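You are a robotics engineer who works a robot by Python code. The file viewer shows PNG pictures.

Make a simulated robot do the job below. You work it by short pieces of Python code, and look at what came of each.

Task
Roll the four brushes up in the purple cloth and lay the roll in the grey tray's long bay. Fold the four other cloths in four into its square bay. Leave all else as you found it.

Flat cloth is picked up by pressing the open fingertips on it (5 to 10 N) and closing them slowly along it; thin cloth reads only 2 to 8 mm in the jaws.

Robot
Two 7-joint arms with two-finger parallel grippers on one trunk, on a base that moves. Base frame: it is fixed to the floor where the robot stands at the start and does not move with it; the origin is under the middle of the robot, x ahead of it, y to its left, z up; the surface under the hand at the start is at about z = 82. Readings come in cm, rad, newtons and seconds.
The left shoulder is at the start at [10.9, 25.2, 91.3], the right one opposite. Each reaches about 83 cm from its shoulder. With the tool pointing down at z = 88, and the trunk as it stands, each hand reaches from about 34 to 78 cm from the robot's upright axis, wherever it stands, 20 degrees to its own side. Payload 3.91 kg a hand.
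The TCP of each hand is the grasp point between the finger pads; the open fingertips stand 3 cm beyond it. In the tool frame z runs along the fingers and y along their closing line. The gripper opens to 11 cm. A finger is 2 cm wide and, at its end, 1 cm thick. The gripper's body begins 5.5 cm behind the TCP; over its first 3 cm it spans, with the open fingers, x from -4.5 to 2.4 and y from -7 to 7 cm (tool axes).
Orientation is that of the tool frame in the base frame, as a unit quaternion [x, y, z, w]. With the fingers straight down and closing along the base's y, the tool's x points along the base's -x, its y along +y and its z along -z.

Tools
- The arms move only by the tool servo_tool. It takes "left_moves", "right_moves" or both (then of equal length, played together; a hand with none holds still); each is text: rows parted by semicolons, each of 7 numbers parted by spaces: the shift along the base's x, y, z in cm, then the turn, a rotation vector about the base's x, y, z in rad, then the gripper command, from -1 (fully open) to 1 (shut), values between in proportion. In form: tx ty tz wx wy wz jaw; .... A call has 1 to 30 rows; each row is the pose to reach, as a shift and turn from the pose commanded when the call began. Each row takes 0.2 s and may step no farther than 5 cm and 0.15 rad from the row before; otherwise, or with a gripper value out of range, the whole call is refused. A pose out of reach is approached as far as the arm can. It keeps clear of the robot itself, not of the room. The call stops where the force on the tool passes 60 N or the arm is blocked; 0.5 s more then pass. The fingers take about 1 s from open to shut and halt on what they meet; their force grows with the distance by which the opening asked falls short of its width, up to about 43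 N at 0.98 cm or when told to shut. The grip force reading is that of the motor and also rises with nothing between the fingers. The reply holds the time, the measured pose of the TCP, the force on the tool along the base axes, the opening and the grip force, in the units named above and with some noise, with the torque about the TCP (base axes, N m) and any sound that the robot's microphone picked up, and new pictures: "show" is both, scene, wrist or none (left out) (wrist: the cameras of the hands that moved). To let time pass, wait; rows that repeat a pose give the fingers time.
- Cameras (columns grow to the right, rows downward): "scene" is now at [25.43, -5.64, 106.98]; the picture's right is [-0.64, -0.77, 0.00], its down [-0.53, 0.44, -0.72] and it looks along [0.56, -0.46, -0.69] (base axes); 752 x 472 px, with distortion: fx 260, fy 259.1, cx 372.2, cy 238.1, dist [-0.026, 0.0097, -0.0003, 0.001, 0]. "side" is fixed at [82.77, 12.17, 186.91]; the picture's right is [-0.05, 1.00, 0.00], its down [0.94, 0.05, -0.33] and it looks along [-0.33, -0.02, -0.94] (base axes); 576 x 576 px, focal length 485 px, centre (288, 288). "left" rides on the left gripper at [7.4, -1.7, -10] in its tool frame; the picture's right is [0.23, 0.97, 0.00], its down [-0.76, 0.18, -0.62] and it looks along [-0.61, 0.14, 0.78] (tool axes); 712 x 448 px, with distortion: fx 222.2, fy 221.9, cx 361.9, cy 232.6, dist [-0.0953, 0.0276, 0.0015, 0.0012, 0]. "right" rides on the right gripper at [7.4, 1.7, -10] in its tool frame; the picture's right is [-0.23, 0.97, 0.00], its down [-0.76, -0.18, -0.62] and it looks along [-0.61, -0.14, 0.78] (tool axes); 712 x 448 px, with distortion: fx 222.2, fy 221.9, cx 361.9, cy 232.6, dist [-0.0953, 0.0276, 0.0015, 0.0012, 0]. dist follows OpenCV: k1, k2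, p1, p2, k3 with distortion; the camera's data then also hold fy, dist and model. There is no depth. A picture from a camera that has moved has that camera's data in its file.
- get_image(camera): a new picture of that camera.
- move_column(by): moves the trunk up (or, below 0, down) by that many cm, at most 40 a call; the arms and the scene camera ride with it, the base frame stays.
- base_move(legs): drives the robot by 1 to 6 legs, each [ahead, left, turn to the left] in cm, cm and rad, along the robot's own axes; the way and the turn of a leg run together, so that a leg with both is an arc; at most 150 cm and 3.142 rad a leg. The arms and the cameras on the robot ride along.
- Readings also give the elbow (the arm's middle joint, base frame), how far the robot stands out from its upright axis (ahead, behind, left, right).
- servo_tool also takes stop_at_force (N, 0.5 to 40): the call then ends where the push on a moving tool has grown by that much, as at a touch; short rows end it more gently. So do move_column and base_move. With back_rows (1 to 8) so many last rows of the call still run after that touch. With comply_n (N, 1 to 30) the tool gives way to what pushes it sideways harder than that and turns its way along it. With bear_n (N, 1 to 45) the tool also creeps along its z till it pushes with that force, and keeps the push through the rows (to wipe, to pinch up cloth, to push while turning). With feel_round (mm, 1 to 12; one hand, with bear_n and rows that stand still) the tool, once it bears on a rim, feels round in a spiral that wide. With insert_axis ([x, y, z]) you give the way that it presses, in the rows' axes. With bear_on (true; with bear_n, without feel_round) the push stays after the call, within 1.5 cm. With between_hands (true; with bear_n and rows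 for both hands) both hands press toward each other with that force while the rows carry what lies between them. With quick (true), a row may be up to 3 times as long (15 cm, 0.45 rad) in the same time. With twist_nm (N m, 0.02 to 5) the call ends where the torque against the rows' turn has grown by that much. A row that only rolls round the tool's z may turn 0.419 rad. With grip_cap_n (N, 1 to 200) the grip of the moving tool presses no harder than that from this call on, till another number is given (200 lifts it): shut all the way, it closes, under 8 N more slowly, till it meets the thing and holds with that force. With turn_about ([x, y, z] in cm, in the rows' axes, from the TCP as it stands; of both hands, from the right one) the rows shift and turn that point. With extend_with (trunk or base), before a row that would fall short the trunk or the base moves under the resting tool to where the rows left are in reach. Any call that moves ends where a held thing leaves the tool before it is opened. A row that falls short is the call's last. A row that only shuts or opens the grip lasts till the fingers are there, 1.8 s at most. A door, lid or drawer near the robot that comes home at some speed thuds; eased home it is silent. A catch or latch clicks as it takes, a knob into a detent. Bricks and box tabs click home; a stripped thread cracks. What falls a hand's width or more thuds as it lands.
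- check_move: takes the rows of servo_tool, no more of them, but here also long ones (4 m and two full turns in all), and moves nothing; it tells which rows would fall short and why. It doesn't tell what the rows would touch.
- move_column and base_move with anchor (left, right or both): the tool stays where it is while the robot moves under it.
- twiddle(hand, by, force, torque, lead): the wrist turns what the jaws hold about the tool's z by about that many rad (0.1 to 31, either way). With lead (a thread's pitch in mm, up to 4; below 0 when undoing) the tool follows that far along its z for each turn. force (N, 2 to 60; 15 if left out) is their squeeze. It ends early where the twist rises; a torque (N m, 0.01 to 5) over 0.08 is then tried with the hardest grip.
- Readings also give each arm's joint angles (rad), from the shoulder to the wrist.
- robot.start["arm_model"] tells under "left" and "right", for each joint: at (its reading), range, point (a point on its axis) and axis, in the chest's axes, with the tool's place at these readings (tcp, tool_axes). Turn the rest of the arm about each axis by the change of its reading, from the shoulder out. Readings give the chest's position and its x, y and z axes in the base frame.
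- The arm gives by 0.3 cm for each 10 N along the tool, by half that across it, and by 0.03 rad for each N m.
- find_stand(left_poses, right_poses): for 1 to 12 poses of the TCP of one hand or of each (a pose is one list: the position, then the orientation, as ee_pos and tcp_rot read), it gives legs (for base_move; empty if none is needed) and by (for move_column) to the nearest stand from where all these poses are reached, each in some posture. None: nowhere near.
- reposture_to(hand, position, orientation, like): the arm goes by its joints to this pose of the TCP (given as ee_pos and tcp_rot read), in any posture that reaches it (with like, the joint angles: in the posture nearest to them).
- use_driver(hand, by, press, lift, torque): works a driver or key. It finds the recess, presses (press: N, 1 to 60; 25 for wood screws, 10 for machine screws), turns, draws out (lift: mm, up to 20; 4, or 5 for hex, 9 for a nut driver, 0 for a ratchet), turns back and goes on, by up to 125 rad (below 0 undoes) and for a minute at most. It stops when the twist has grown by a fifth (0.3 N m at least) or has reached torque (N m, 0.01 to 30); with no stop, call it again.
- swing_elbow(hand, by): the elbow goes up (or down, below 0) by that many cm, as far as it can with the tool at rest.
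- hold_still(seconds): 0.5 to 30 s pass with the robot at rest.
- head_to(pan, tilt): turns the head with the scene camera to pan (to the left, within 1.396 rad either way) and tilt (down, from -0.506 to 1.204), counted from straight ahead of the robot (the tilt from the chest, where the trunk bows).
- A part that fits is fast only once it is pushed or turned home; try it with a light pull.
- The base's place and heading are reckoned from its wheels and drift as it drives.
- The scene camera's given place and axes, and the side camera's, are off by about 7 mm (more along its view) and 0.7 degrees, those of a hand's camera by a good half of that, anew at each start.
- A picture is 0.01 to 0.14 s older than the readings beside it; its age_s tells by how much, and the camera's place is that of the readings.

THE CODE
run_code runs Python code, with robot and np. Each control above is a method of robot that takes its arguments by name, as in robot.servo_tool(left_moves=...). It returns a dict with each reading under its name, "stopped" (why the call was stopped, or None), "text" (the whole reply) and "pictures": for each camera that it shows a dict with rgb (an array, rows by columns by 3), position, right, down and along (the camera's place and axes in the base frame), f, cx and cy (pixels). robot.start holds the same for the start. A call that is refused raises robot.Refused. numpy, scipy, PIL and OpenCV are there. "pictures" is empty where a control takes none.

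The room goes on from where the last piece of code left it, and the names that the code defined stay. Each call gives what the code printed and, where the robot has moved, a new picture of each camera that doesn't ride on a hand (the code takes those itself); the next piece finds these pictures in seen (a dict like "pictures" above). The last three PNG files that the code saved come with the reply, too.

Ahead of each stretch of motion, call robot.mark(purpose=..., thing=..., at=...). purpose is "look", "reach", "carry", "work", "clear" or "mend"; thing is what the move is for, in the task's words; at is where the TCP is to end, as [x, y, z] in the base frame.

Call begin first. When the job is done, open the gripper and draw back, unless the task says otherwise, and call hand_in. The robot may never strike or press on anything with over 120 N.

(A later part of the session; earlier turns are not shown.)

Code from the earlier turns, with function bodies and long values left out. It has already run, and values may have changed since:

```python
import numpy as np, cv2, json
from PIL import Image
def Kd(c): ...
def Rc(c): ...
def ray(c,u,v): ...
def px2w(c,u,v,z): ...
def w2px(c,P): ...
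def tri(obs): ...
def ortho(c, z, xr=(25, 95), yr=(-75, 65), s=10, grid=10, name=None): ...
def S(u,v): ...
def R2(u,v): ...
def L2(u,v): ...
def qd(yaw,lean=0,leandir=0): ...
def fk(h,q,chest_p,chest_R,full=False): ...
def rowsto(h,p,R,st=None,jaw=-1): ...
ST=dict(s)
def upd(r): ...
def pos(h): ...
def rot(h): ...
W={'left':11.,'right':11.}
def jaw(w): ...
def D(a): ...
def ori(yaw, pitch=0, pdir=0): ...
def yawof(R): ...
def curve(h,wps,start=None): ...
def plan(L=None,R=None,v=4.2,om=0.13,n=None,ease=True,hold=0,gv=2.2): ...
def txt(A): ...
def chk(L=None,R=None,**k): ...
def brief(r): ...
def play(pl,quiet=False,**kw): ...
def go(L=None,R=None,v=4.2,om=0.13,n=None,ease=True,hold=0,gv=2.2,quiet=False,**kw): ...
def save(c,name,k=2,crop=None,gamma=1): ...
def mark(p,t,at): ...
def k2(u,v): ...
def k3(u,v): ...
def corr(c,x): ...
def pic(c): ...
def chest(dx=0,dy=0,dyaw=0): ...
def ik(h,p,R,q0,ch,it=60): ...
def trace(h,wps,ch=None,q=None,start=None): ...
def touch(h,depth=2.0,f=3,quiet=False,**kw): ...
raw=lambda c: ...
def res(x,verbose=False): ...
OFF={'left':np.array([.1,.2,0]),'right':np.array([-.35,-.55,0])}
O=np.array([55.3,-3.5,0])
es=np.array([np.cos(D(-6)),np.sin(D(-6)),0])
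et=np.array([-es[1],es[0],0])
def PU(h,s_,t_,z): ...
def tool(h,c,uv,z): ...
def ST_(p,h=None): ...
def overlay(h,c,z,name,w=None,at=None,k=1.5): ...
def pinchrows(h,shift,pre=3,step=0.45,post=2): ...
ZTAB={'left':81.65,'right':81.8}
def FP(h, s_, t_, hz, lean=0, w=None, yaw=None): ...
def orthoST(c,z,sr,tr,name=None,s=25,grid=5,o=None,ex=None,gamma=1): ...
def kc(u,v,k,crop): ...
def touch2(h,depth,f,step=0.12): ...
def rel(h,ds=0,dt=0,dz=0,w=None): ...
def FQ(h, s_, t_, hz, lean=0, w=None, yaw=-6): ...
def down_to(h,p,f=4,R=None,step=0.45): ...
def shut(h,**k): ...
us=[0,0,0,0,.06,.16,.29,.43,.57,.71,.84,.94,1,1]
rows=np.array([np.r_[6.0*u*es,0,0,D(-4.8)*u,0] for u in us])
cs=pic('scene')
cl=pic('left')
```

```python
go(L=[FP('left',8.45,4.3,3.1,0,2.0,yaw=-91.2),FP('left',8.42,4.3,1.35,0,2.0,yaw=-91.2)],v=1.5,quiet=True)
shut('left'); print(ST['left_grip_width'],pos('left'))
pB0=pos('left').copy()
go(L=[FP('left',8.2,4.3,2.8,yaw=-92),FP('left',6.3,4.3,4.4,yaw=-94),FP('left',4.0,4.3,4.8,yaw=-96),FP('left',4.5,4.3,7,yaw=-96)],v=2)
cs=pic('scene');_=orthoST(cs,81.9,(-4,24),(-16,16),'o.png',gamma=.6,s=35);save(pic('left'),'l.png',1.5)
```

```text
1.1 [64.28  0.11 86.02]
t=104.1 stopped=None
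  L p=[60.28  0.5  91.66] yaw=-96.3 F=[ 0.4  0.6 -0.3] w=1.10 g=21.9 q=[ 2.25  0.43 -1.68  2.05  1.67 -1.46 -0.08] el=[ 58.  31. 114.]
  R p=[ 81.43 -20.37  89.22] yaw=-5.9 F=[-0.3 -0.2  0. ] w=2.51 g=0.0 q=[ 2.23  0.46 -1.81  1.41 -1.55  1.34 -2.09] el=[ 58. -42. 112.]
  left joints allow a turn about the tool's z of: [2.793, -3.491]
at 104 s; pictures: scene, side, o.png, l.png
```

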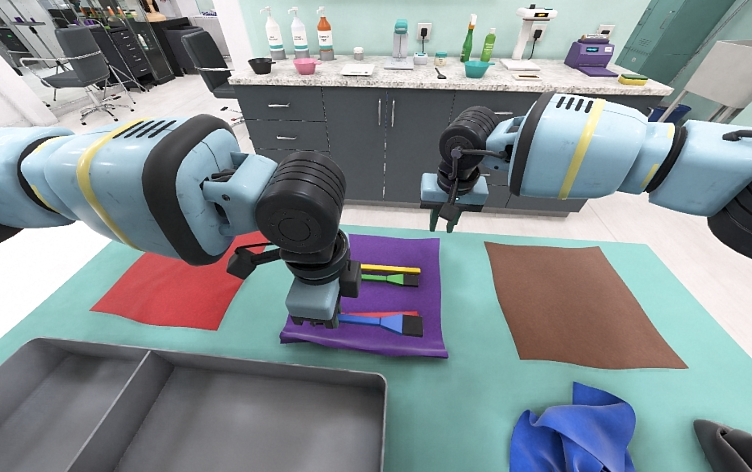

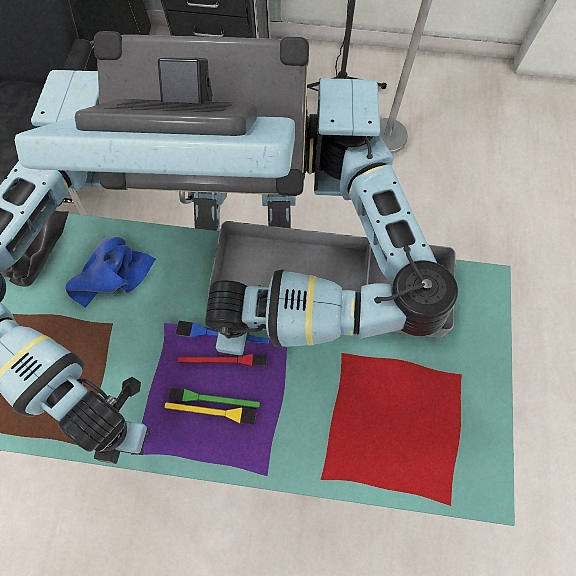

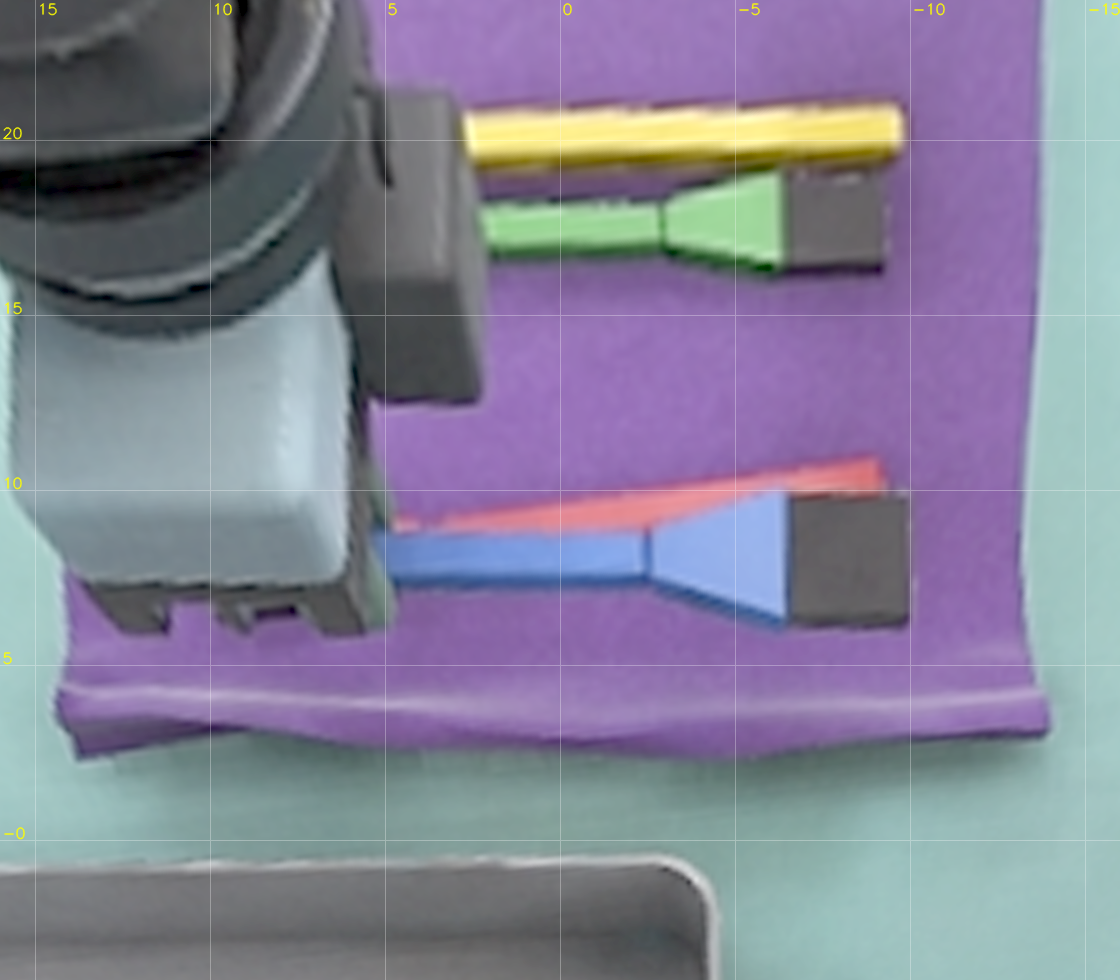

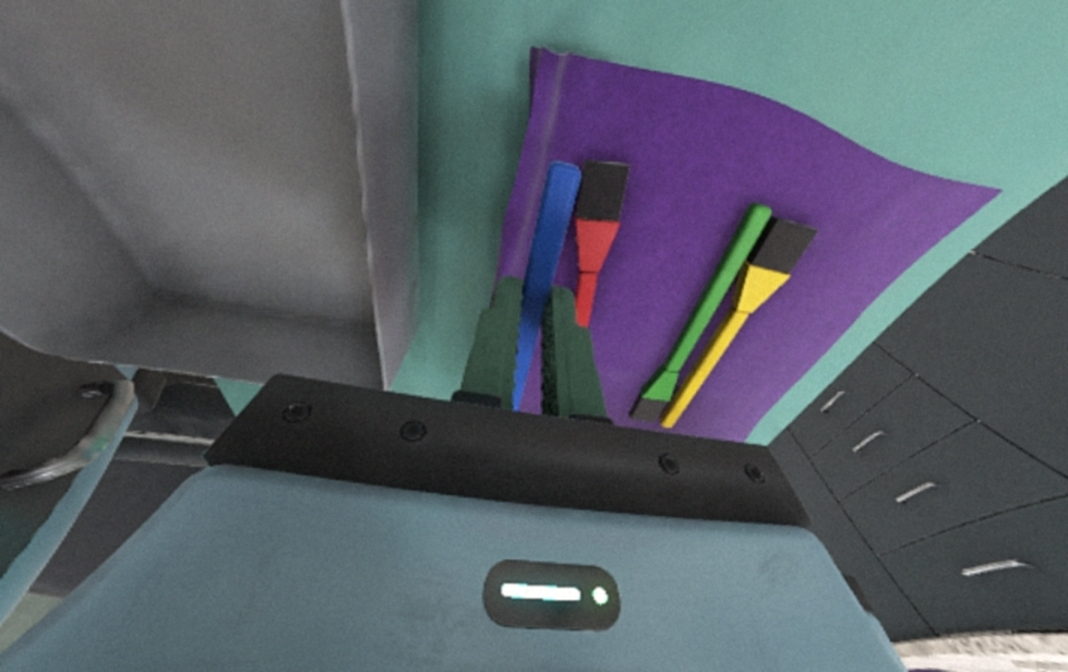

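```python
mark('mend','blue brush',FP('left',19.2,3.7,1.4)[0])
go(L=[FP('left',15,3.8,5.5,yaw=-95.5),FP('left',19.1,3.7,3.2,yaw=-95.4),FP('left',19.15,3.7,2.0,yaw=-95.4)],v=3.5,quiet=True)
cl=pic('left'); save(cl,'l0.png',1.5)
print('yellow in tool',[tool('left',cl,w2px(cl,O+19.3*es+6.8*et+[0,0,82.75])[0]*2+.5,82.75)])
touch('left',1.2,f=2.5,quiet=True); print(ST_(pos('left'),'left'))
go(L=[(pos('left')+[0,0,.05],None,2.0)],n=2,ease=False,hold=1,quiet=True)
mark('mend','red brush',FP('left',8.5,1.3,.4)[0])
go(L=[(pos('left')+[0,0,1.8],None,None),FP('left',11,1.8,3.6,0,2.6,yaw=-92),FP('left',8.5,1.3,2.8,0,2.6,yaw=-90.5)],v=3)
cl=pic('left'); overlay('left',cl,82.75,'l.png',k=2,w=ST['left_grip_width']);_=orthoST(cl,82.75,(2,24),(-6,14),'o2.png',gamma=.6,s=40,grid=1)
```

```text
yellow in tool [array([2.9 , 0.12, 3.93])]
[19.17  3.7  85.93]
t=110.0 stopped=None
  L p=[63.95 -2.89 87.47] yaw=-90.5 F=[0.4 0.2 0. ] w=2.43 g=0.1 q=[ 2.17  0.31 -1.73  1.84  1.6  -1.42 -0.05] el=[ 60.  27. 111.]
  R p=[ 81.44 -20.38  89.25] yaw=-5.9 F=[-0.1 -0.1  0.1] w=2.51 g=0.0 q=[ 2.23  0.46 -1.81  1.41 -1.55  1.34 -2.09] el=[ 58. -43. 113.]
  left joints allow a turn about the tool's z of: [2.793, -2.967]
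at 110 s; pictures: scene, side, l0.png, l.png, o2.png
```

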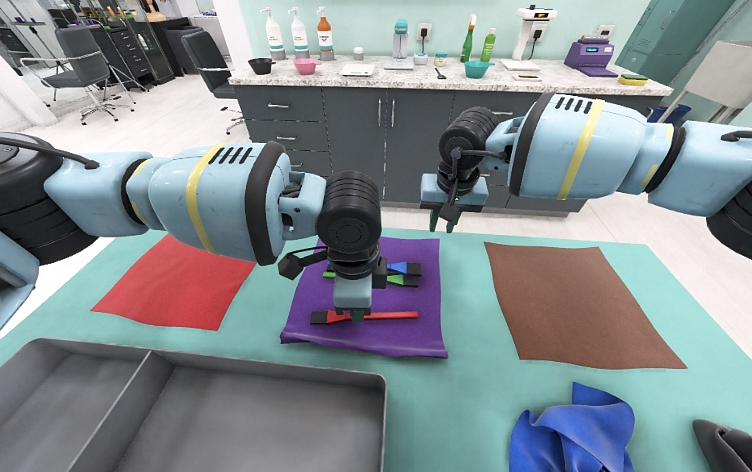

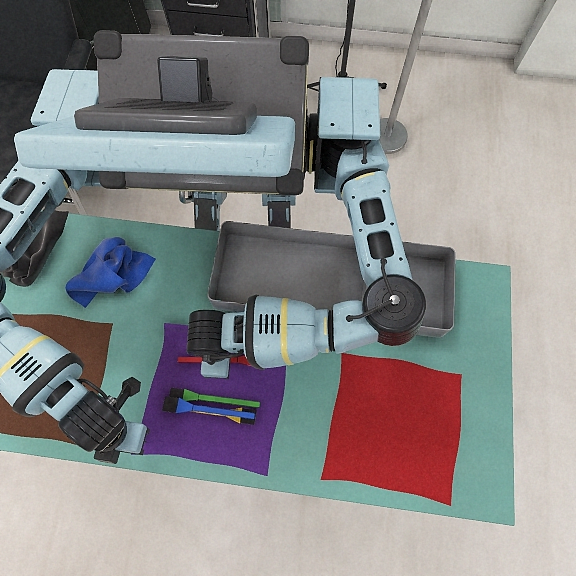

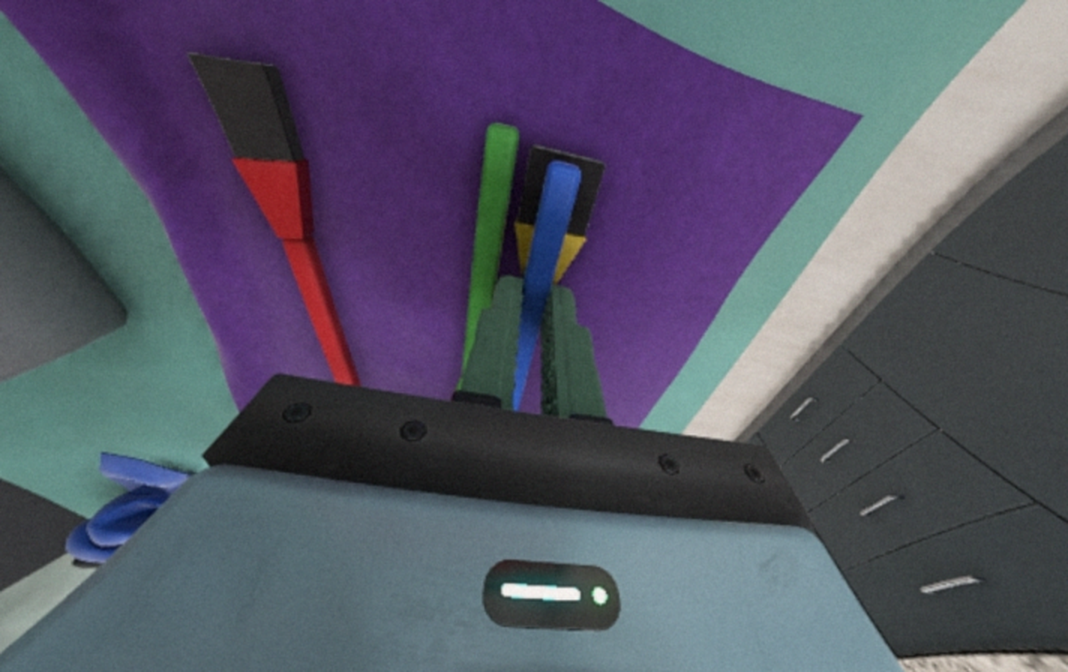

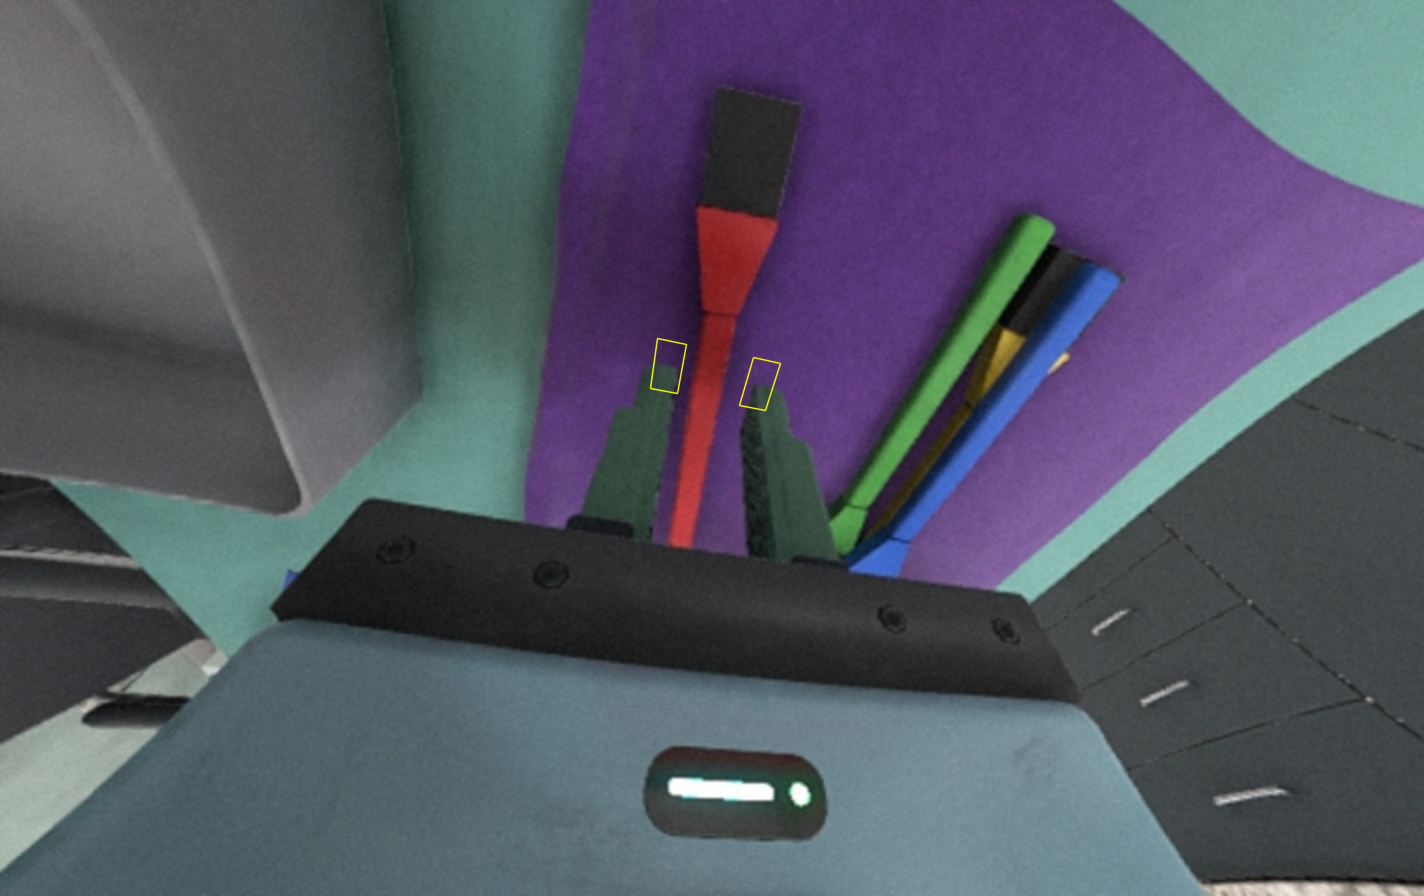

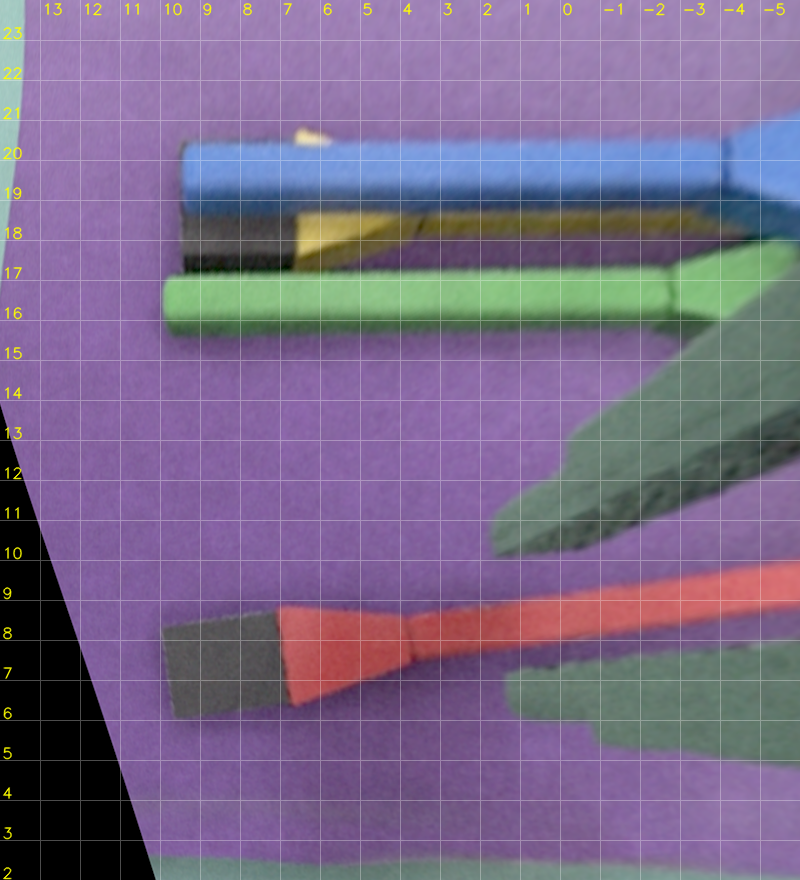

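```python
go(L=[FP('left',8.3,1.3,.4,0,2.43,yaw=-87.7)],v=1.5,quiet=True)
shut('left'); print(ST['left_grip_width'],pos('left'))
mark('mend','red brush',FP('left',16.65,1.1,1.4)[0])
go(L=[FP('left',8.8,1.3,2.2,yaw=-89),FP('left',15,1.1,3.4,yaw=-95),FP('left',16.68,1.1,2.9,yaw=-95.3),FP('left',16.68,1.1,2.0,yaw=-95.3)],v=3,quiet=True)
cl=pic('left'); save(cl,'l0.png',1.5)
touch('left',1.2,f=2.5,quiet=True); print(ST_(pos('left'),'left'))
go(L=[(pos('left')+[0,0,.05],None,1.7)],n=2,ease=False,hold=1,quiet=True)
mark('reach','purple cloth',FQ('left',29,12.3,0,8)[0])
go(L=[(pos('left')+[0,0,2.2],None,None),FQ('left',23,8,5.5,3,2.4,-50),FQ('left',29.2,12.1,3,8,2.4)],R=[(None,None,None),(None,None,None),FQ('right',29.0,-12.3,3,8,2.4)],v=3.5)
cl,cr,cs=pic('left'),pic('right'),pic('scene')
a=orthoST(cl,81.7,(22,34),(6,18),None,gamma=.7,s=45,grid=1,o=O+OFF['left']);b=orthoST(cr,81.85,(22,34),(-18,-6),None,s=45,grid=1,o=O+OFF['right']);Image.fromarray(np.hstack([a,b])).save('o2.png')
_=orthoST(cs,83.7,(0,32),(-16,16),'o.png',gamma=.6,s=30)
```

```text
1.1 [63.78 -2.92 85.03]
[16.72  1.14 85.97]
t=120.4 stopped=None
  L p=[85.29  5.71 87.63] yaw=-5.8 F=[ 0.2  0.3 -0.6] w=2.39 g=0.1 q=[ 2.12  0.28 -1.72  1.12  1.57 -1.35  0.74] el=[ 60.  27. 110.]
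  R p=[ 82.07 -19.27  87.73] yaw=-5.9 F=[-0.2 -0.3  0.1] w=2.51 g=0.1 q=[ 2.2   0.42 -1.82  1.36 -1.56  1.32 -2.09] el=[ 59. -41. 112.]
  left joints allow a turn about the tool's z of: [3.665, -2.269]
  right joints allow a turn about the tool's z of: [5.061, -0.873]
at 120 s; pictures: scene, side, l0.png, o2.png, o.png
```

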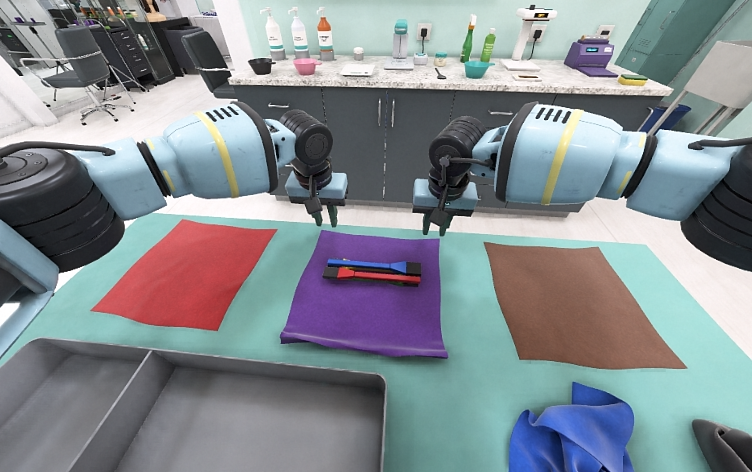

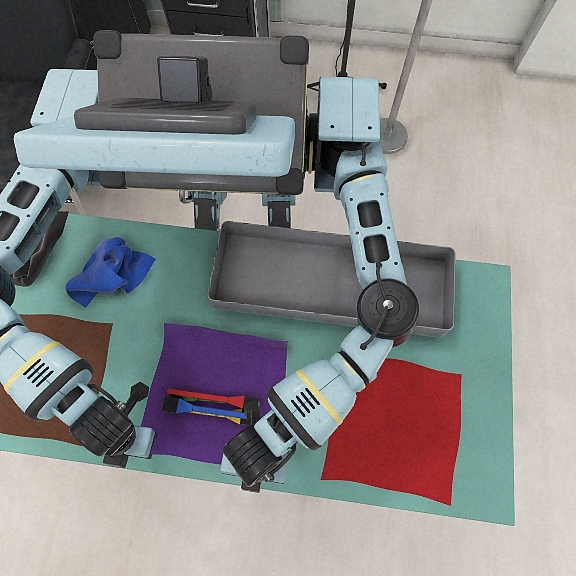

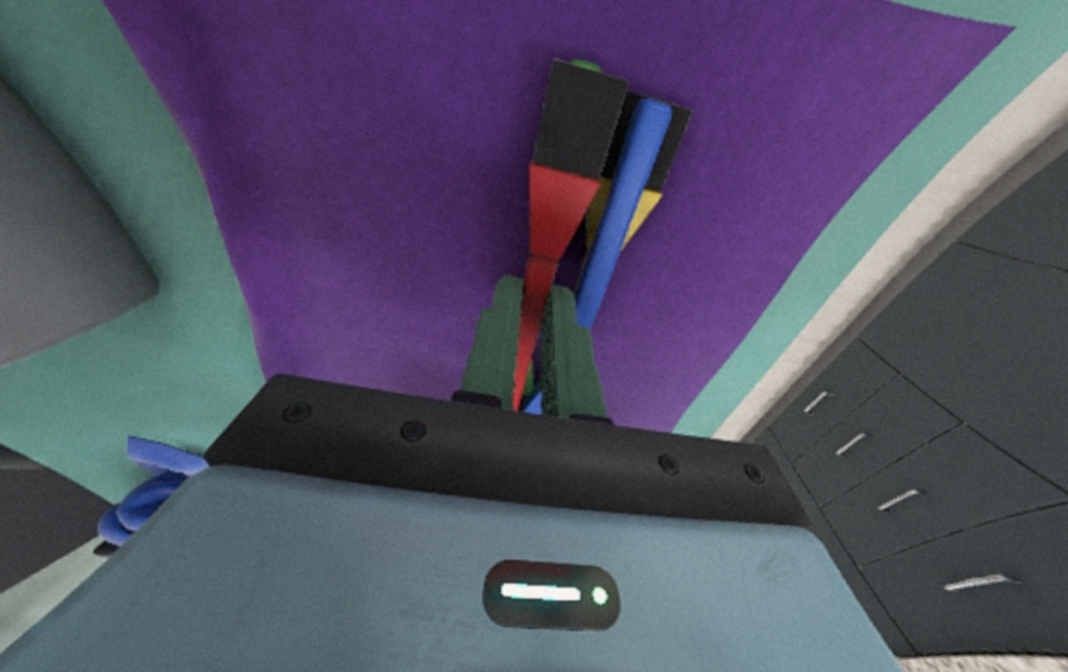

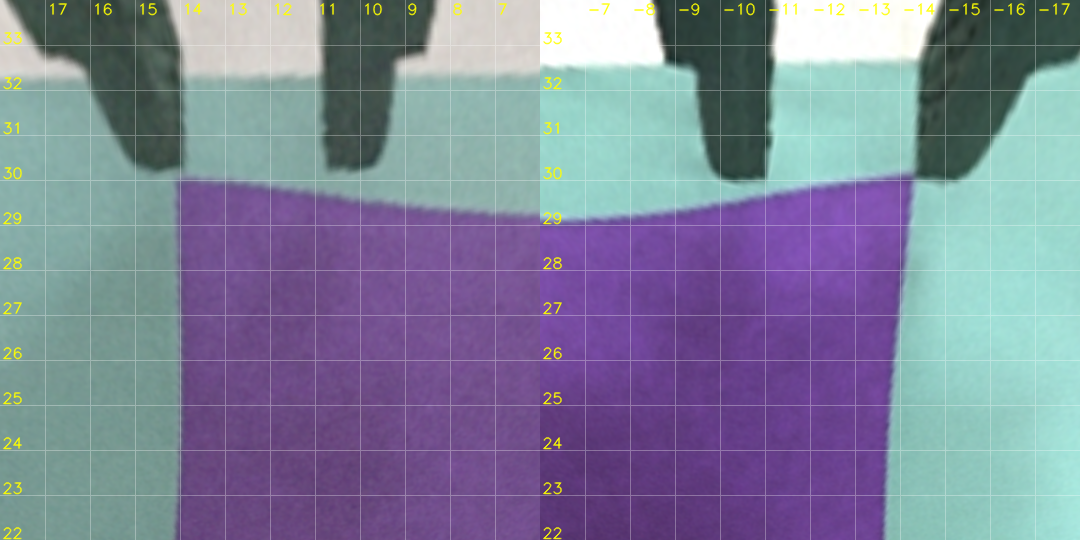

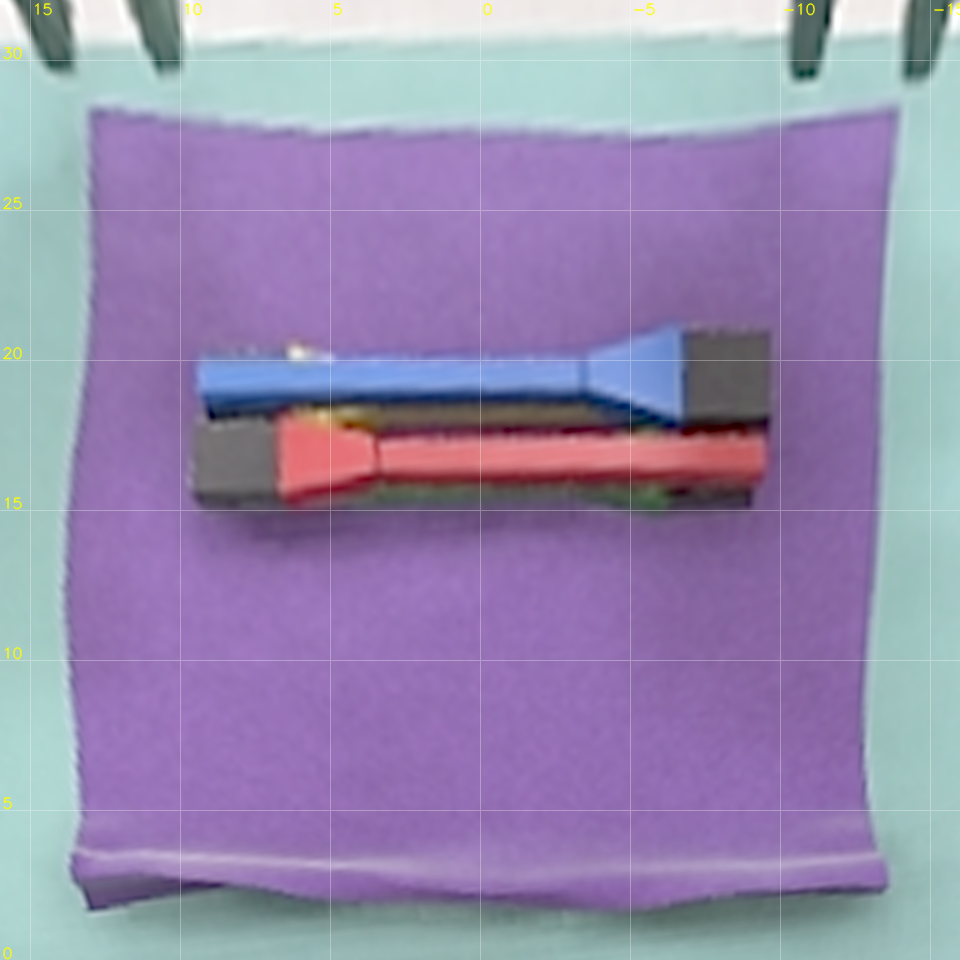

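```python
def pinchrows(h,shift,pre=3,step=0.45,post=2,wend=0.3):
    w0=W[h]; ws=[w0]*pre+list(np.arange(w0-step,1.0,-step))+[0]*(1+post)
    f=[(w0-max(w,wend))/(w0-wend) for w in ws]; f2=[0.4*a+0.6*b for a,b in zip(f,f[1:]+[1])]
    return np.array([list(np.array(shift)*u)+[0,0,0,w] for u,w in zip(f2,ws)],float)
mark('reach','purple cloth',FQ('right',29.4,-12.3,0.1)[0])
go(L=[FQ('left',29.4,12.1,.45,2,2.4)],R=[FQ('right',29.4,-12.3,.45,2,2.4)],v=2,quiet=True)
mark('work','purple cloth',FQ('right',29.4,-11.3,0.1)[0])
r=play({'left':pinchrows('left',-1.0*et),'right':pinchrows('right',1.0*et)},bear_n=7)
cl,cr=pic('left'),pic('right'); save(cl,'l.png',4,(250,110,470,290),gamma=.7);save(cr,'r.png',4,(250,110,470,290))
```

```text
t=123.5 stopped=None
  L p=[85.7   4.71 84.73] yaw=-5.8 F=[-0.1  1.4  7. ] w=0.19 g=25.9 q=[ 2.06  0.17 -1.71  0.9   1.6  -1.41  0.63] el=[ 60.  23. 108.]
  R p=[ 82.92 -18.31  84.78] yaw=-6.1 F=[-0.1 -0.9  5.3] w=0.19 g=26.6 q=[ 2.12  0.33 -1.8   1.17 -1.49  1.35 -2.2 ] el=[ 60. -38. 109.]
  left_mean force: [0.11, 1.35, 7.11]
  right_mean force: [-0.44, -0.88, 6.49]
  left joints allow a turn about the tool's z of: [3.491, -2.269]
  right joints allow a turn about the tool's z of: [5.236, -0.698]
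at 124 s; pictures: scene, side, l.png, r.png
```

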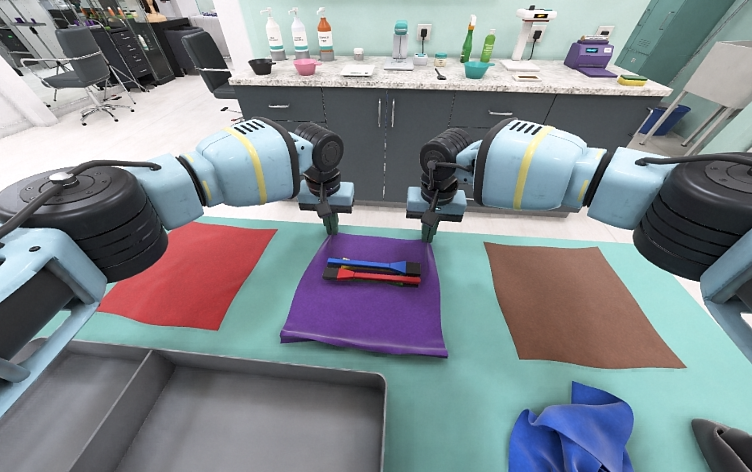

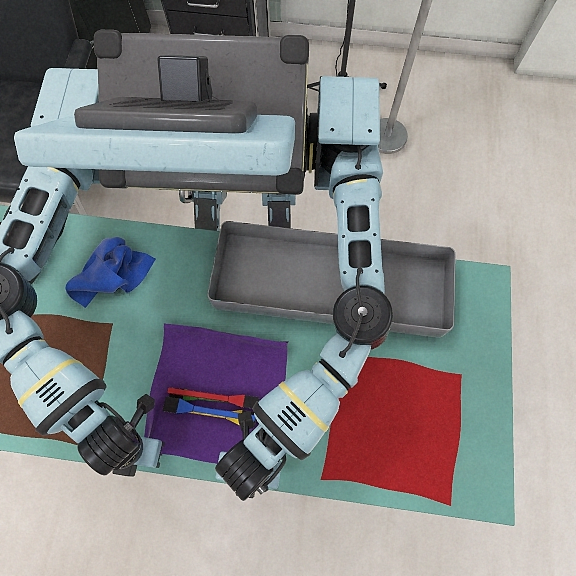

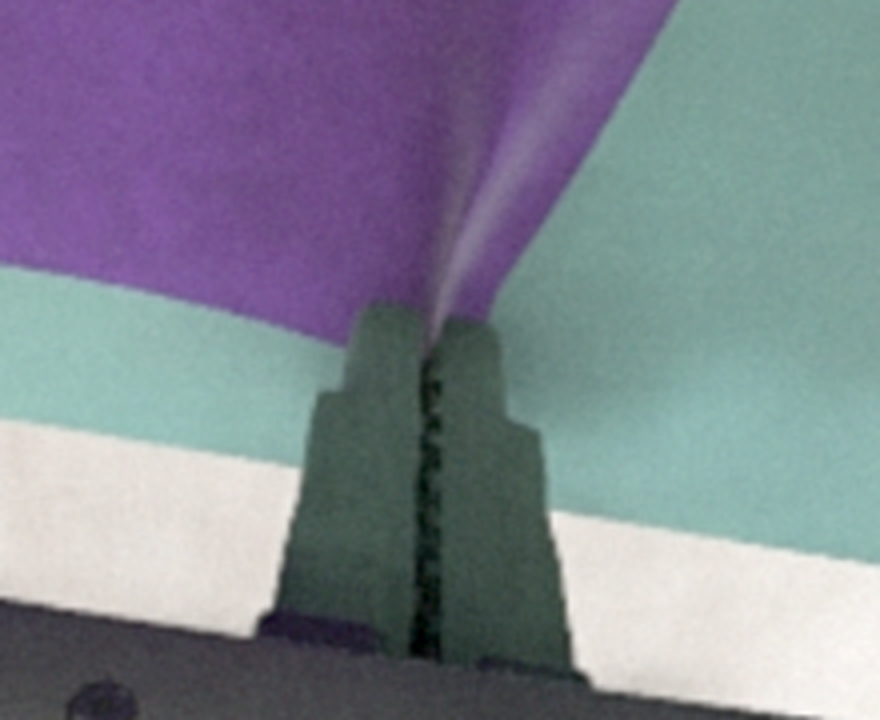

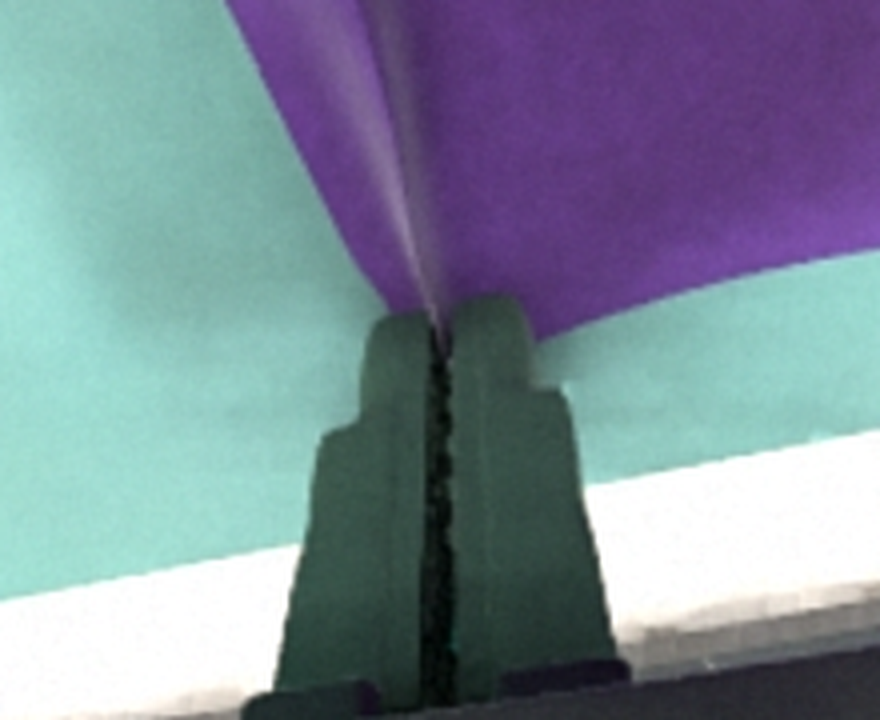

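```python
def EQ(h,s_,t_,hz,lean,w=None,edge=1):
    R=ori(-6,lean,-6); return (PU(h,s_,t_,ZTAB[h]+hz)-R.apply([edge,0,3]),R,w)
tl=ST_(pos('left'),'left')[1];tr_=ST_(pos('right'),'right')[1];print(tl,tr_)
arc=[(27.7,2.4,7),(26,5.2,15),(23.4,6.9,23),(20.9,7.3,30),(18,6.5,37),(16.3,4.7,43),(15.6,2.9,46)]
Lw=[EQ('left',a,tl,b,c) for a,b,c in arc];Rw=[EQ('right',a,tr_,b,c) for a,b,c in arc]
r=chk(L=Lw,R=Rw,v=2.2,om=0.09)
if 'every row' in r['text']:
    mark('work','purple cloth',Rw[-1][0]); go(L=Lw,R=Rw,v=2.2,om=0.09)
    cl,cr,cs,cd=pic('left'),pic('right'),pic('scene'),pic('side'); save(cl,'l.png',1.5,gamma=.7);save(cr,'r.png',1.5);_=orthoST(cd,83.7,(4,28),(-18,18),'o.png',gamma=.6,s=30)
```

```text
11.133332818909771 -11.258221110355306
12 rows: every row is in reach
t=126.4 stopped=None
  L p=[70.6   6.26 86.96] yaw=-6.2 F=[-0.9 -2.5 -1. ] w=0.19 g=25.7 q=[ 2.09  0.64 -1.9   2.23  0.53 -1.35  1.72] el=[ 56.  38. 108.]
  R p=[ 67.91 -16.69  87.2 ] yaw=-6.1 F=[-0.6  0.9  0.1] w=0.19 g=26.8 q=[ 2.24  0.48 -2.04  2.27 -2.48  1.52 -1.07] el=[ 58. -43. 112.]
  left joints allow a turn about the tool's z of: [5.411, -2.967]
  right joints allow a turn about the tool's z of: [4.712, -2.443]
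at 126 s; pictures: scene, side, l.png, r.png, o.png
```

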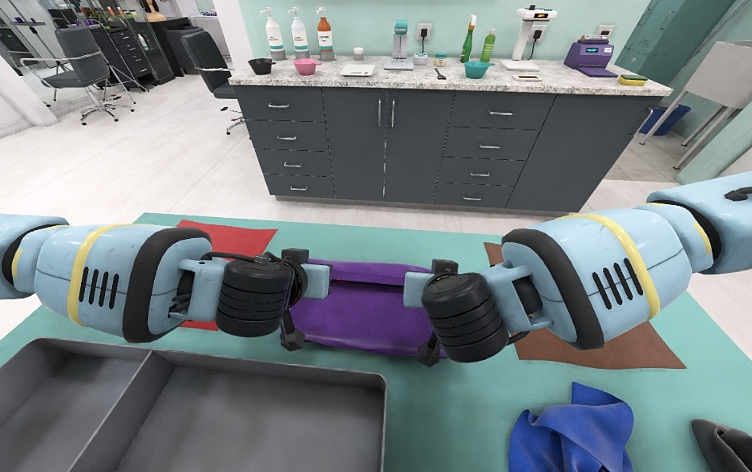

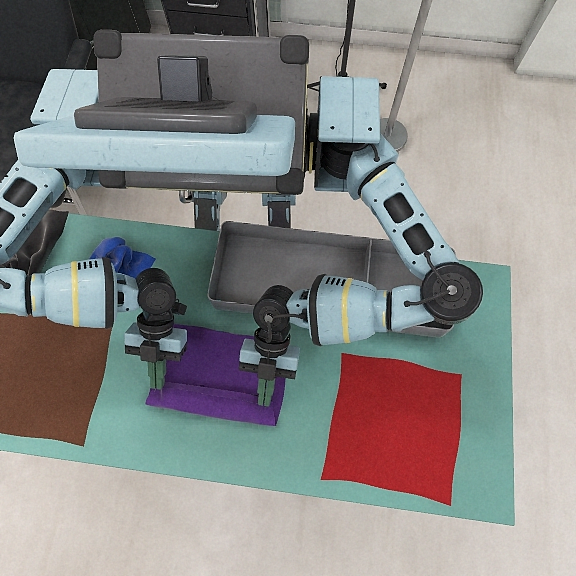

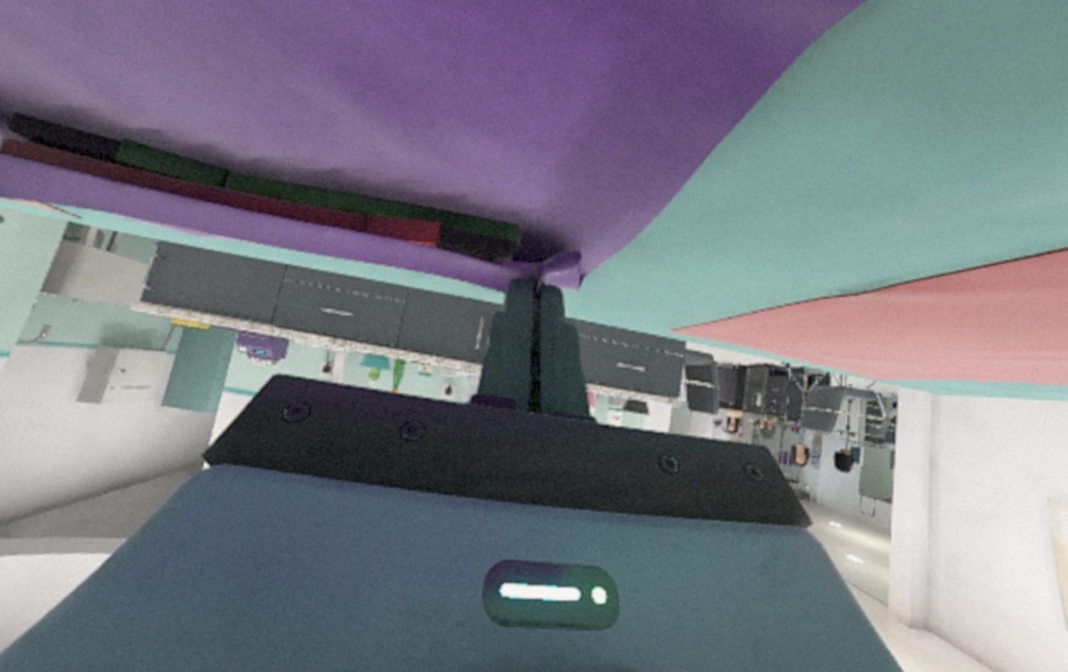

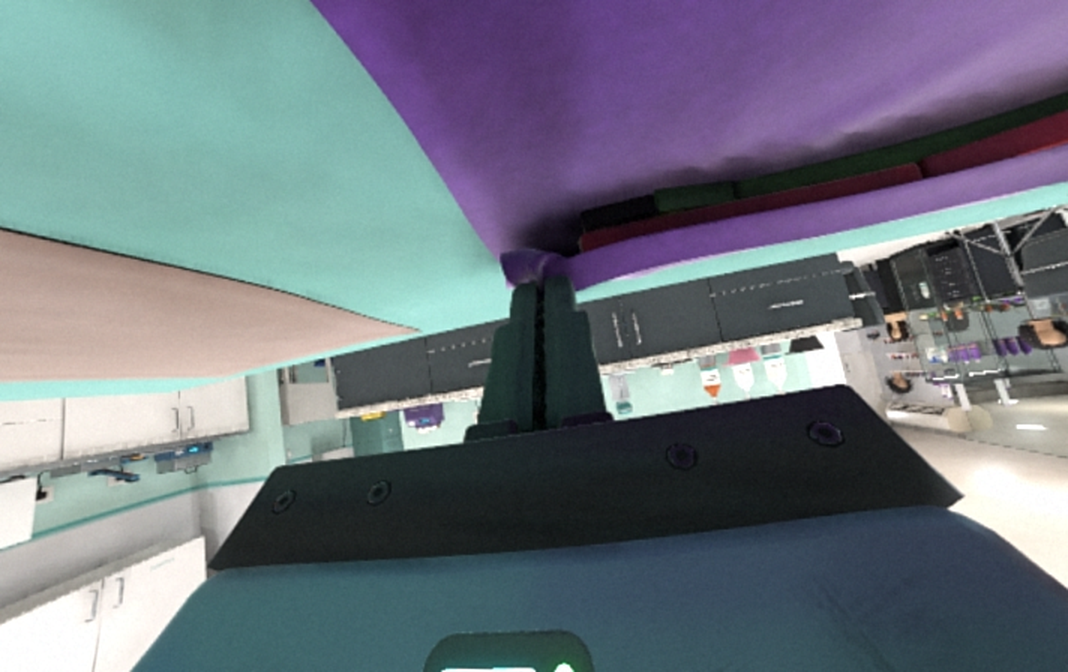

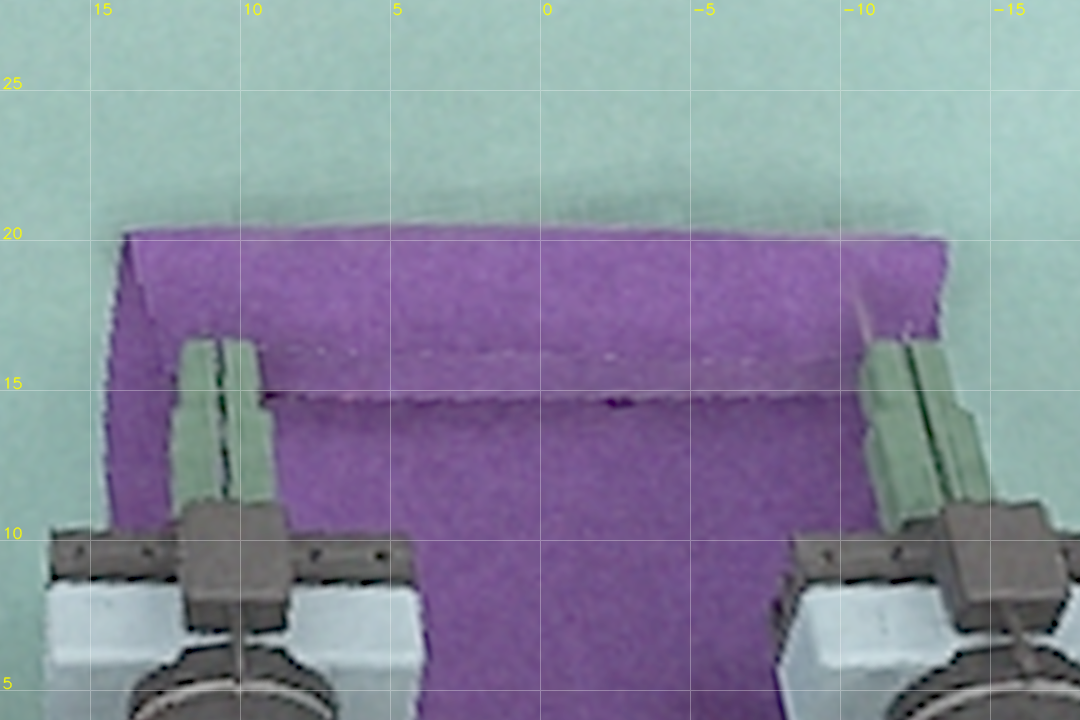

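```python
mark('clear','purple cloth',EQ('right',13,tr_-1,4,40)[0])
go(L=[EQ('left',15.5,tl+.9,2.9,46,2.4)],R=[EQ('right',15.5,tr_-.9,2.9,46,2.4)],n=2,ease=False,hold=1,quiet=True)
Lw=[EQ('left',13.5,tl+1,4.2,40),FQ('left',7,12.3,5.5,15),FQ('left',3.3,12.3,4.2,0,2.6)]
Rw=[EQ('right',13.5,tr_-1,4.2,40),FQ('right',7,-12.3,5.5,15),FQ('right',3.3,-12.3,4.2,0,2.6)]
r=chk(L=Lw,R=Rw,v=3,om=.12)
if 'every row' in r['text']:
    mark('reach','purple cloth',Rw[-1][0]); go(L=Lw,R=Rw,v=3,om=.12)
cl,cr,cs,cd=pic('left'),pic('right'),pic('scene'),pic('side'); save(cl,'l.png',2,gamma=.7);save(cr,'r.png',2);_=orthoST(cd,83,(-2,24),(-18,18),'o.png',gamma=.6,s=30)
```

```text
9 rows: every row is in reach
t=129.5 stopped=None
  L p=[60.01  8.57 88.81] yaw=-6.2 F=[0.2 0.2 0.3] w=2.43 g=0.0 q=[ 2.22  0.68 -1.75  2.18  1.59 -1.43  1.39] el=[ 55.  39. 112.]
  R p=[ 56.93 -16.56  89.03] yaw=-5.8 F=[-0.3  0.   0. ] w=2.43 g=0.1 q=[ 2.27  0.61 -1.79  2.26 -1.54  1.38 -1.41] el=[ 56. -47. 114.]
  left joints allow a turn about the tool's z of: [4.363, -1.571]
  right joints allow a turn about the tool's z of: [4.363, -1.571]
at 130 s; pictures: scene, side, l.png, r.png, o.png
```

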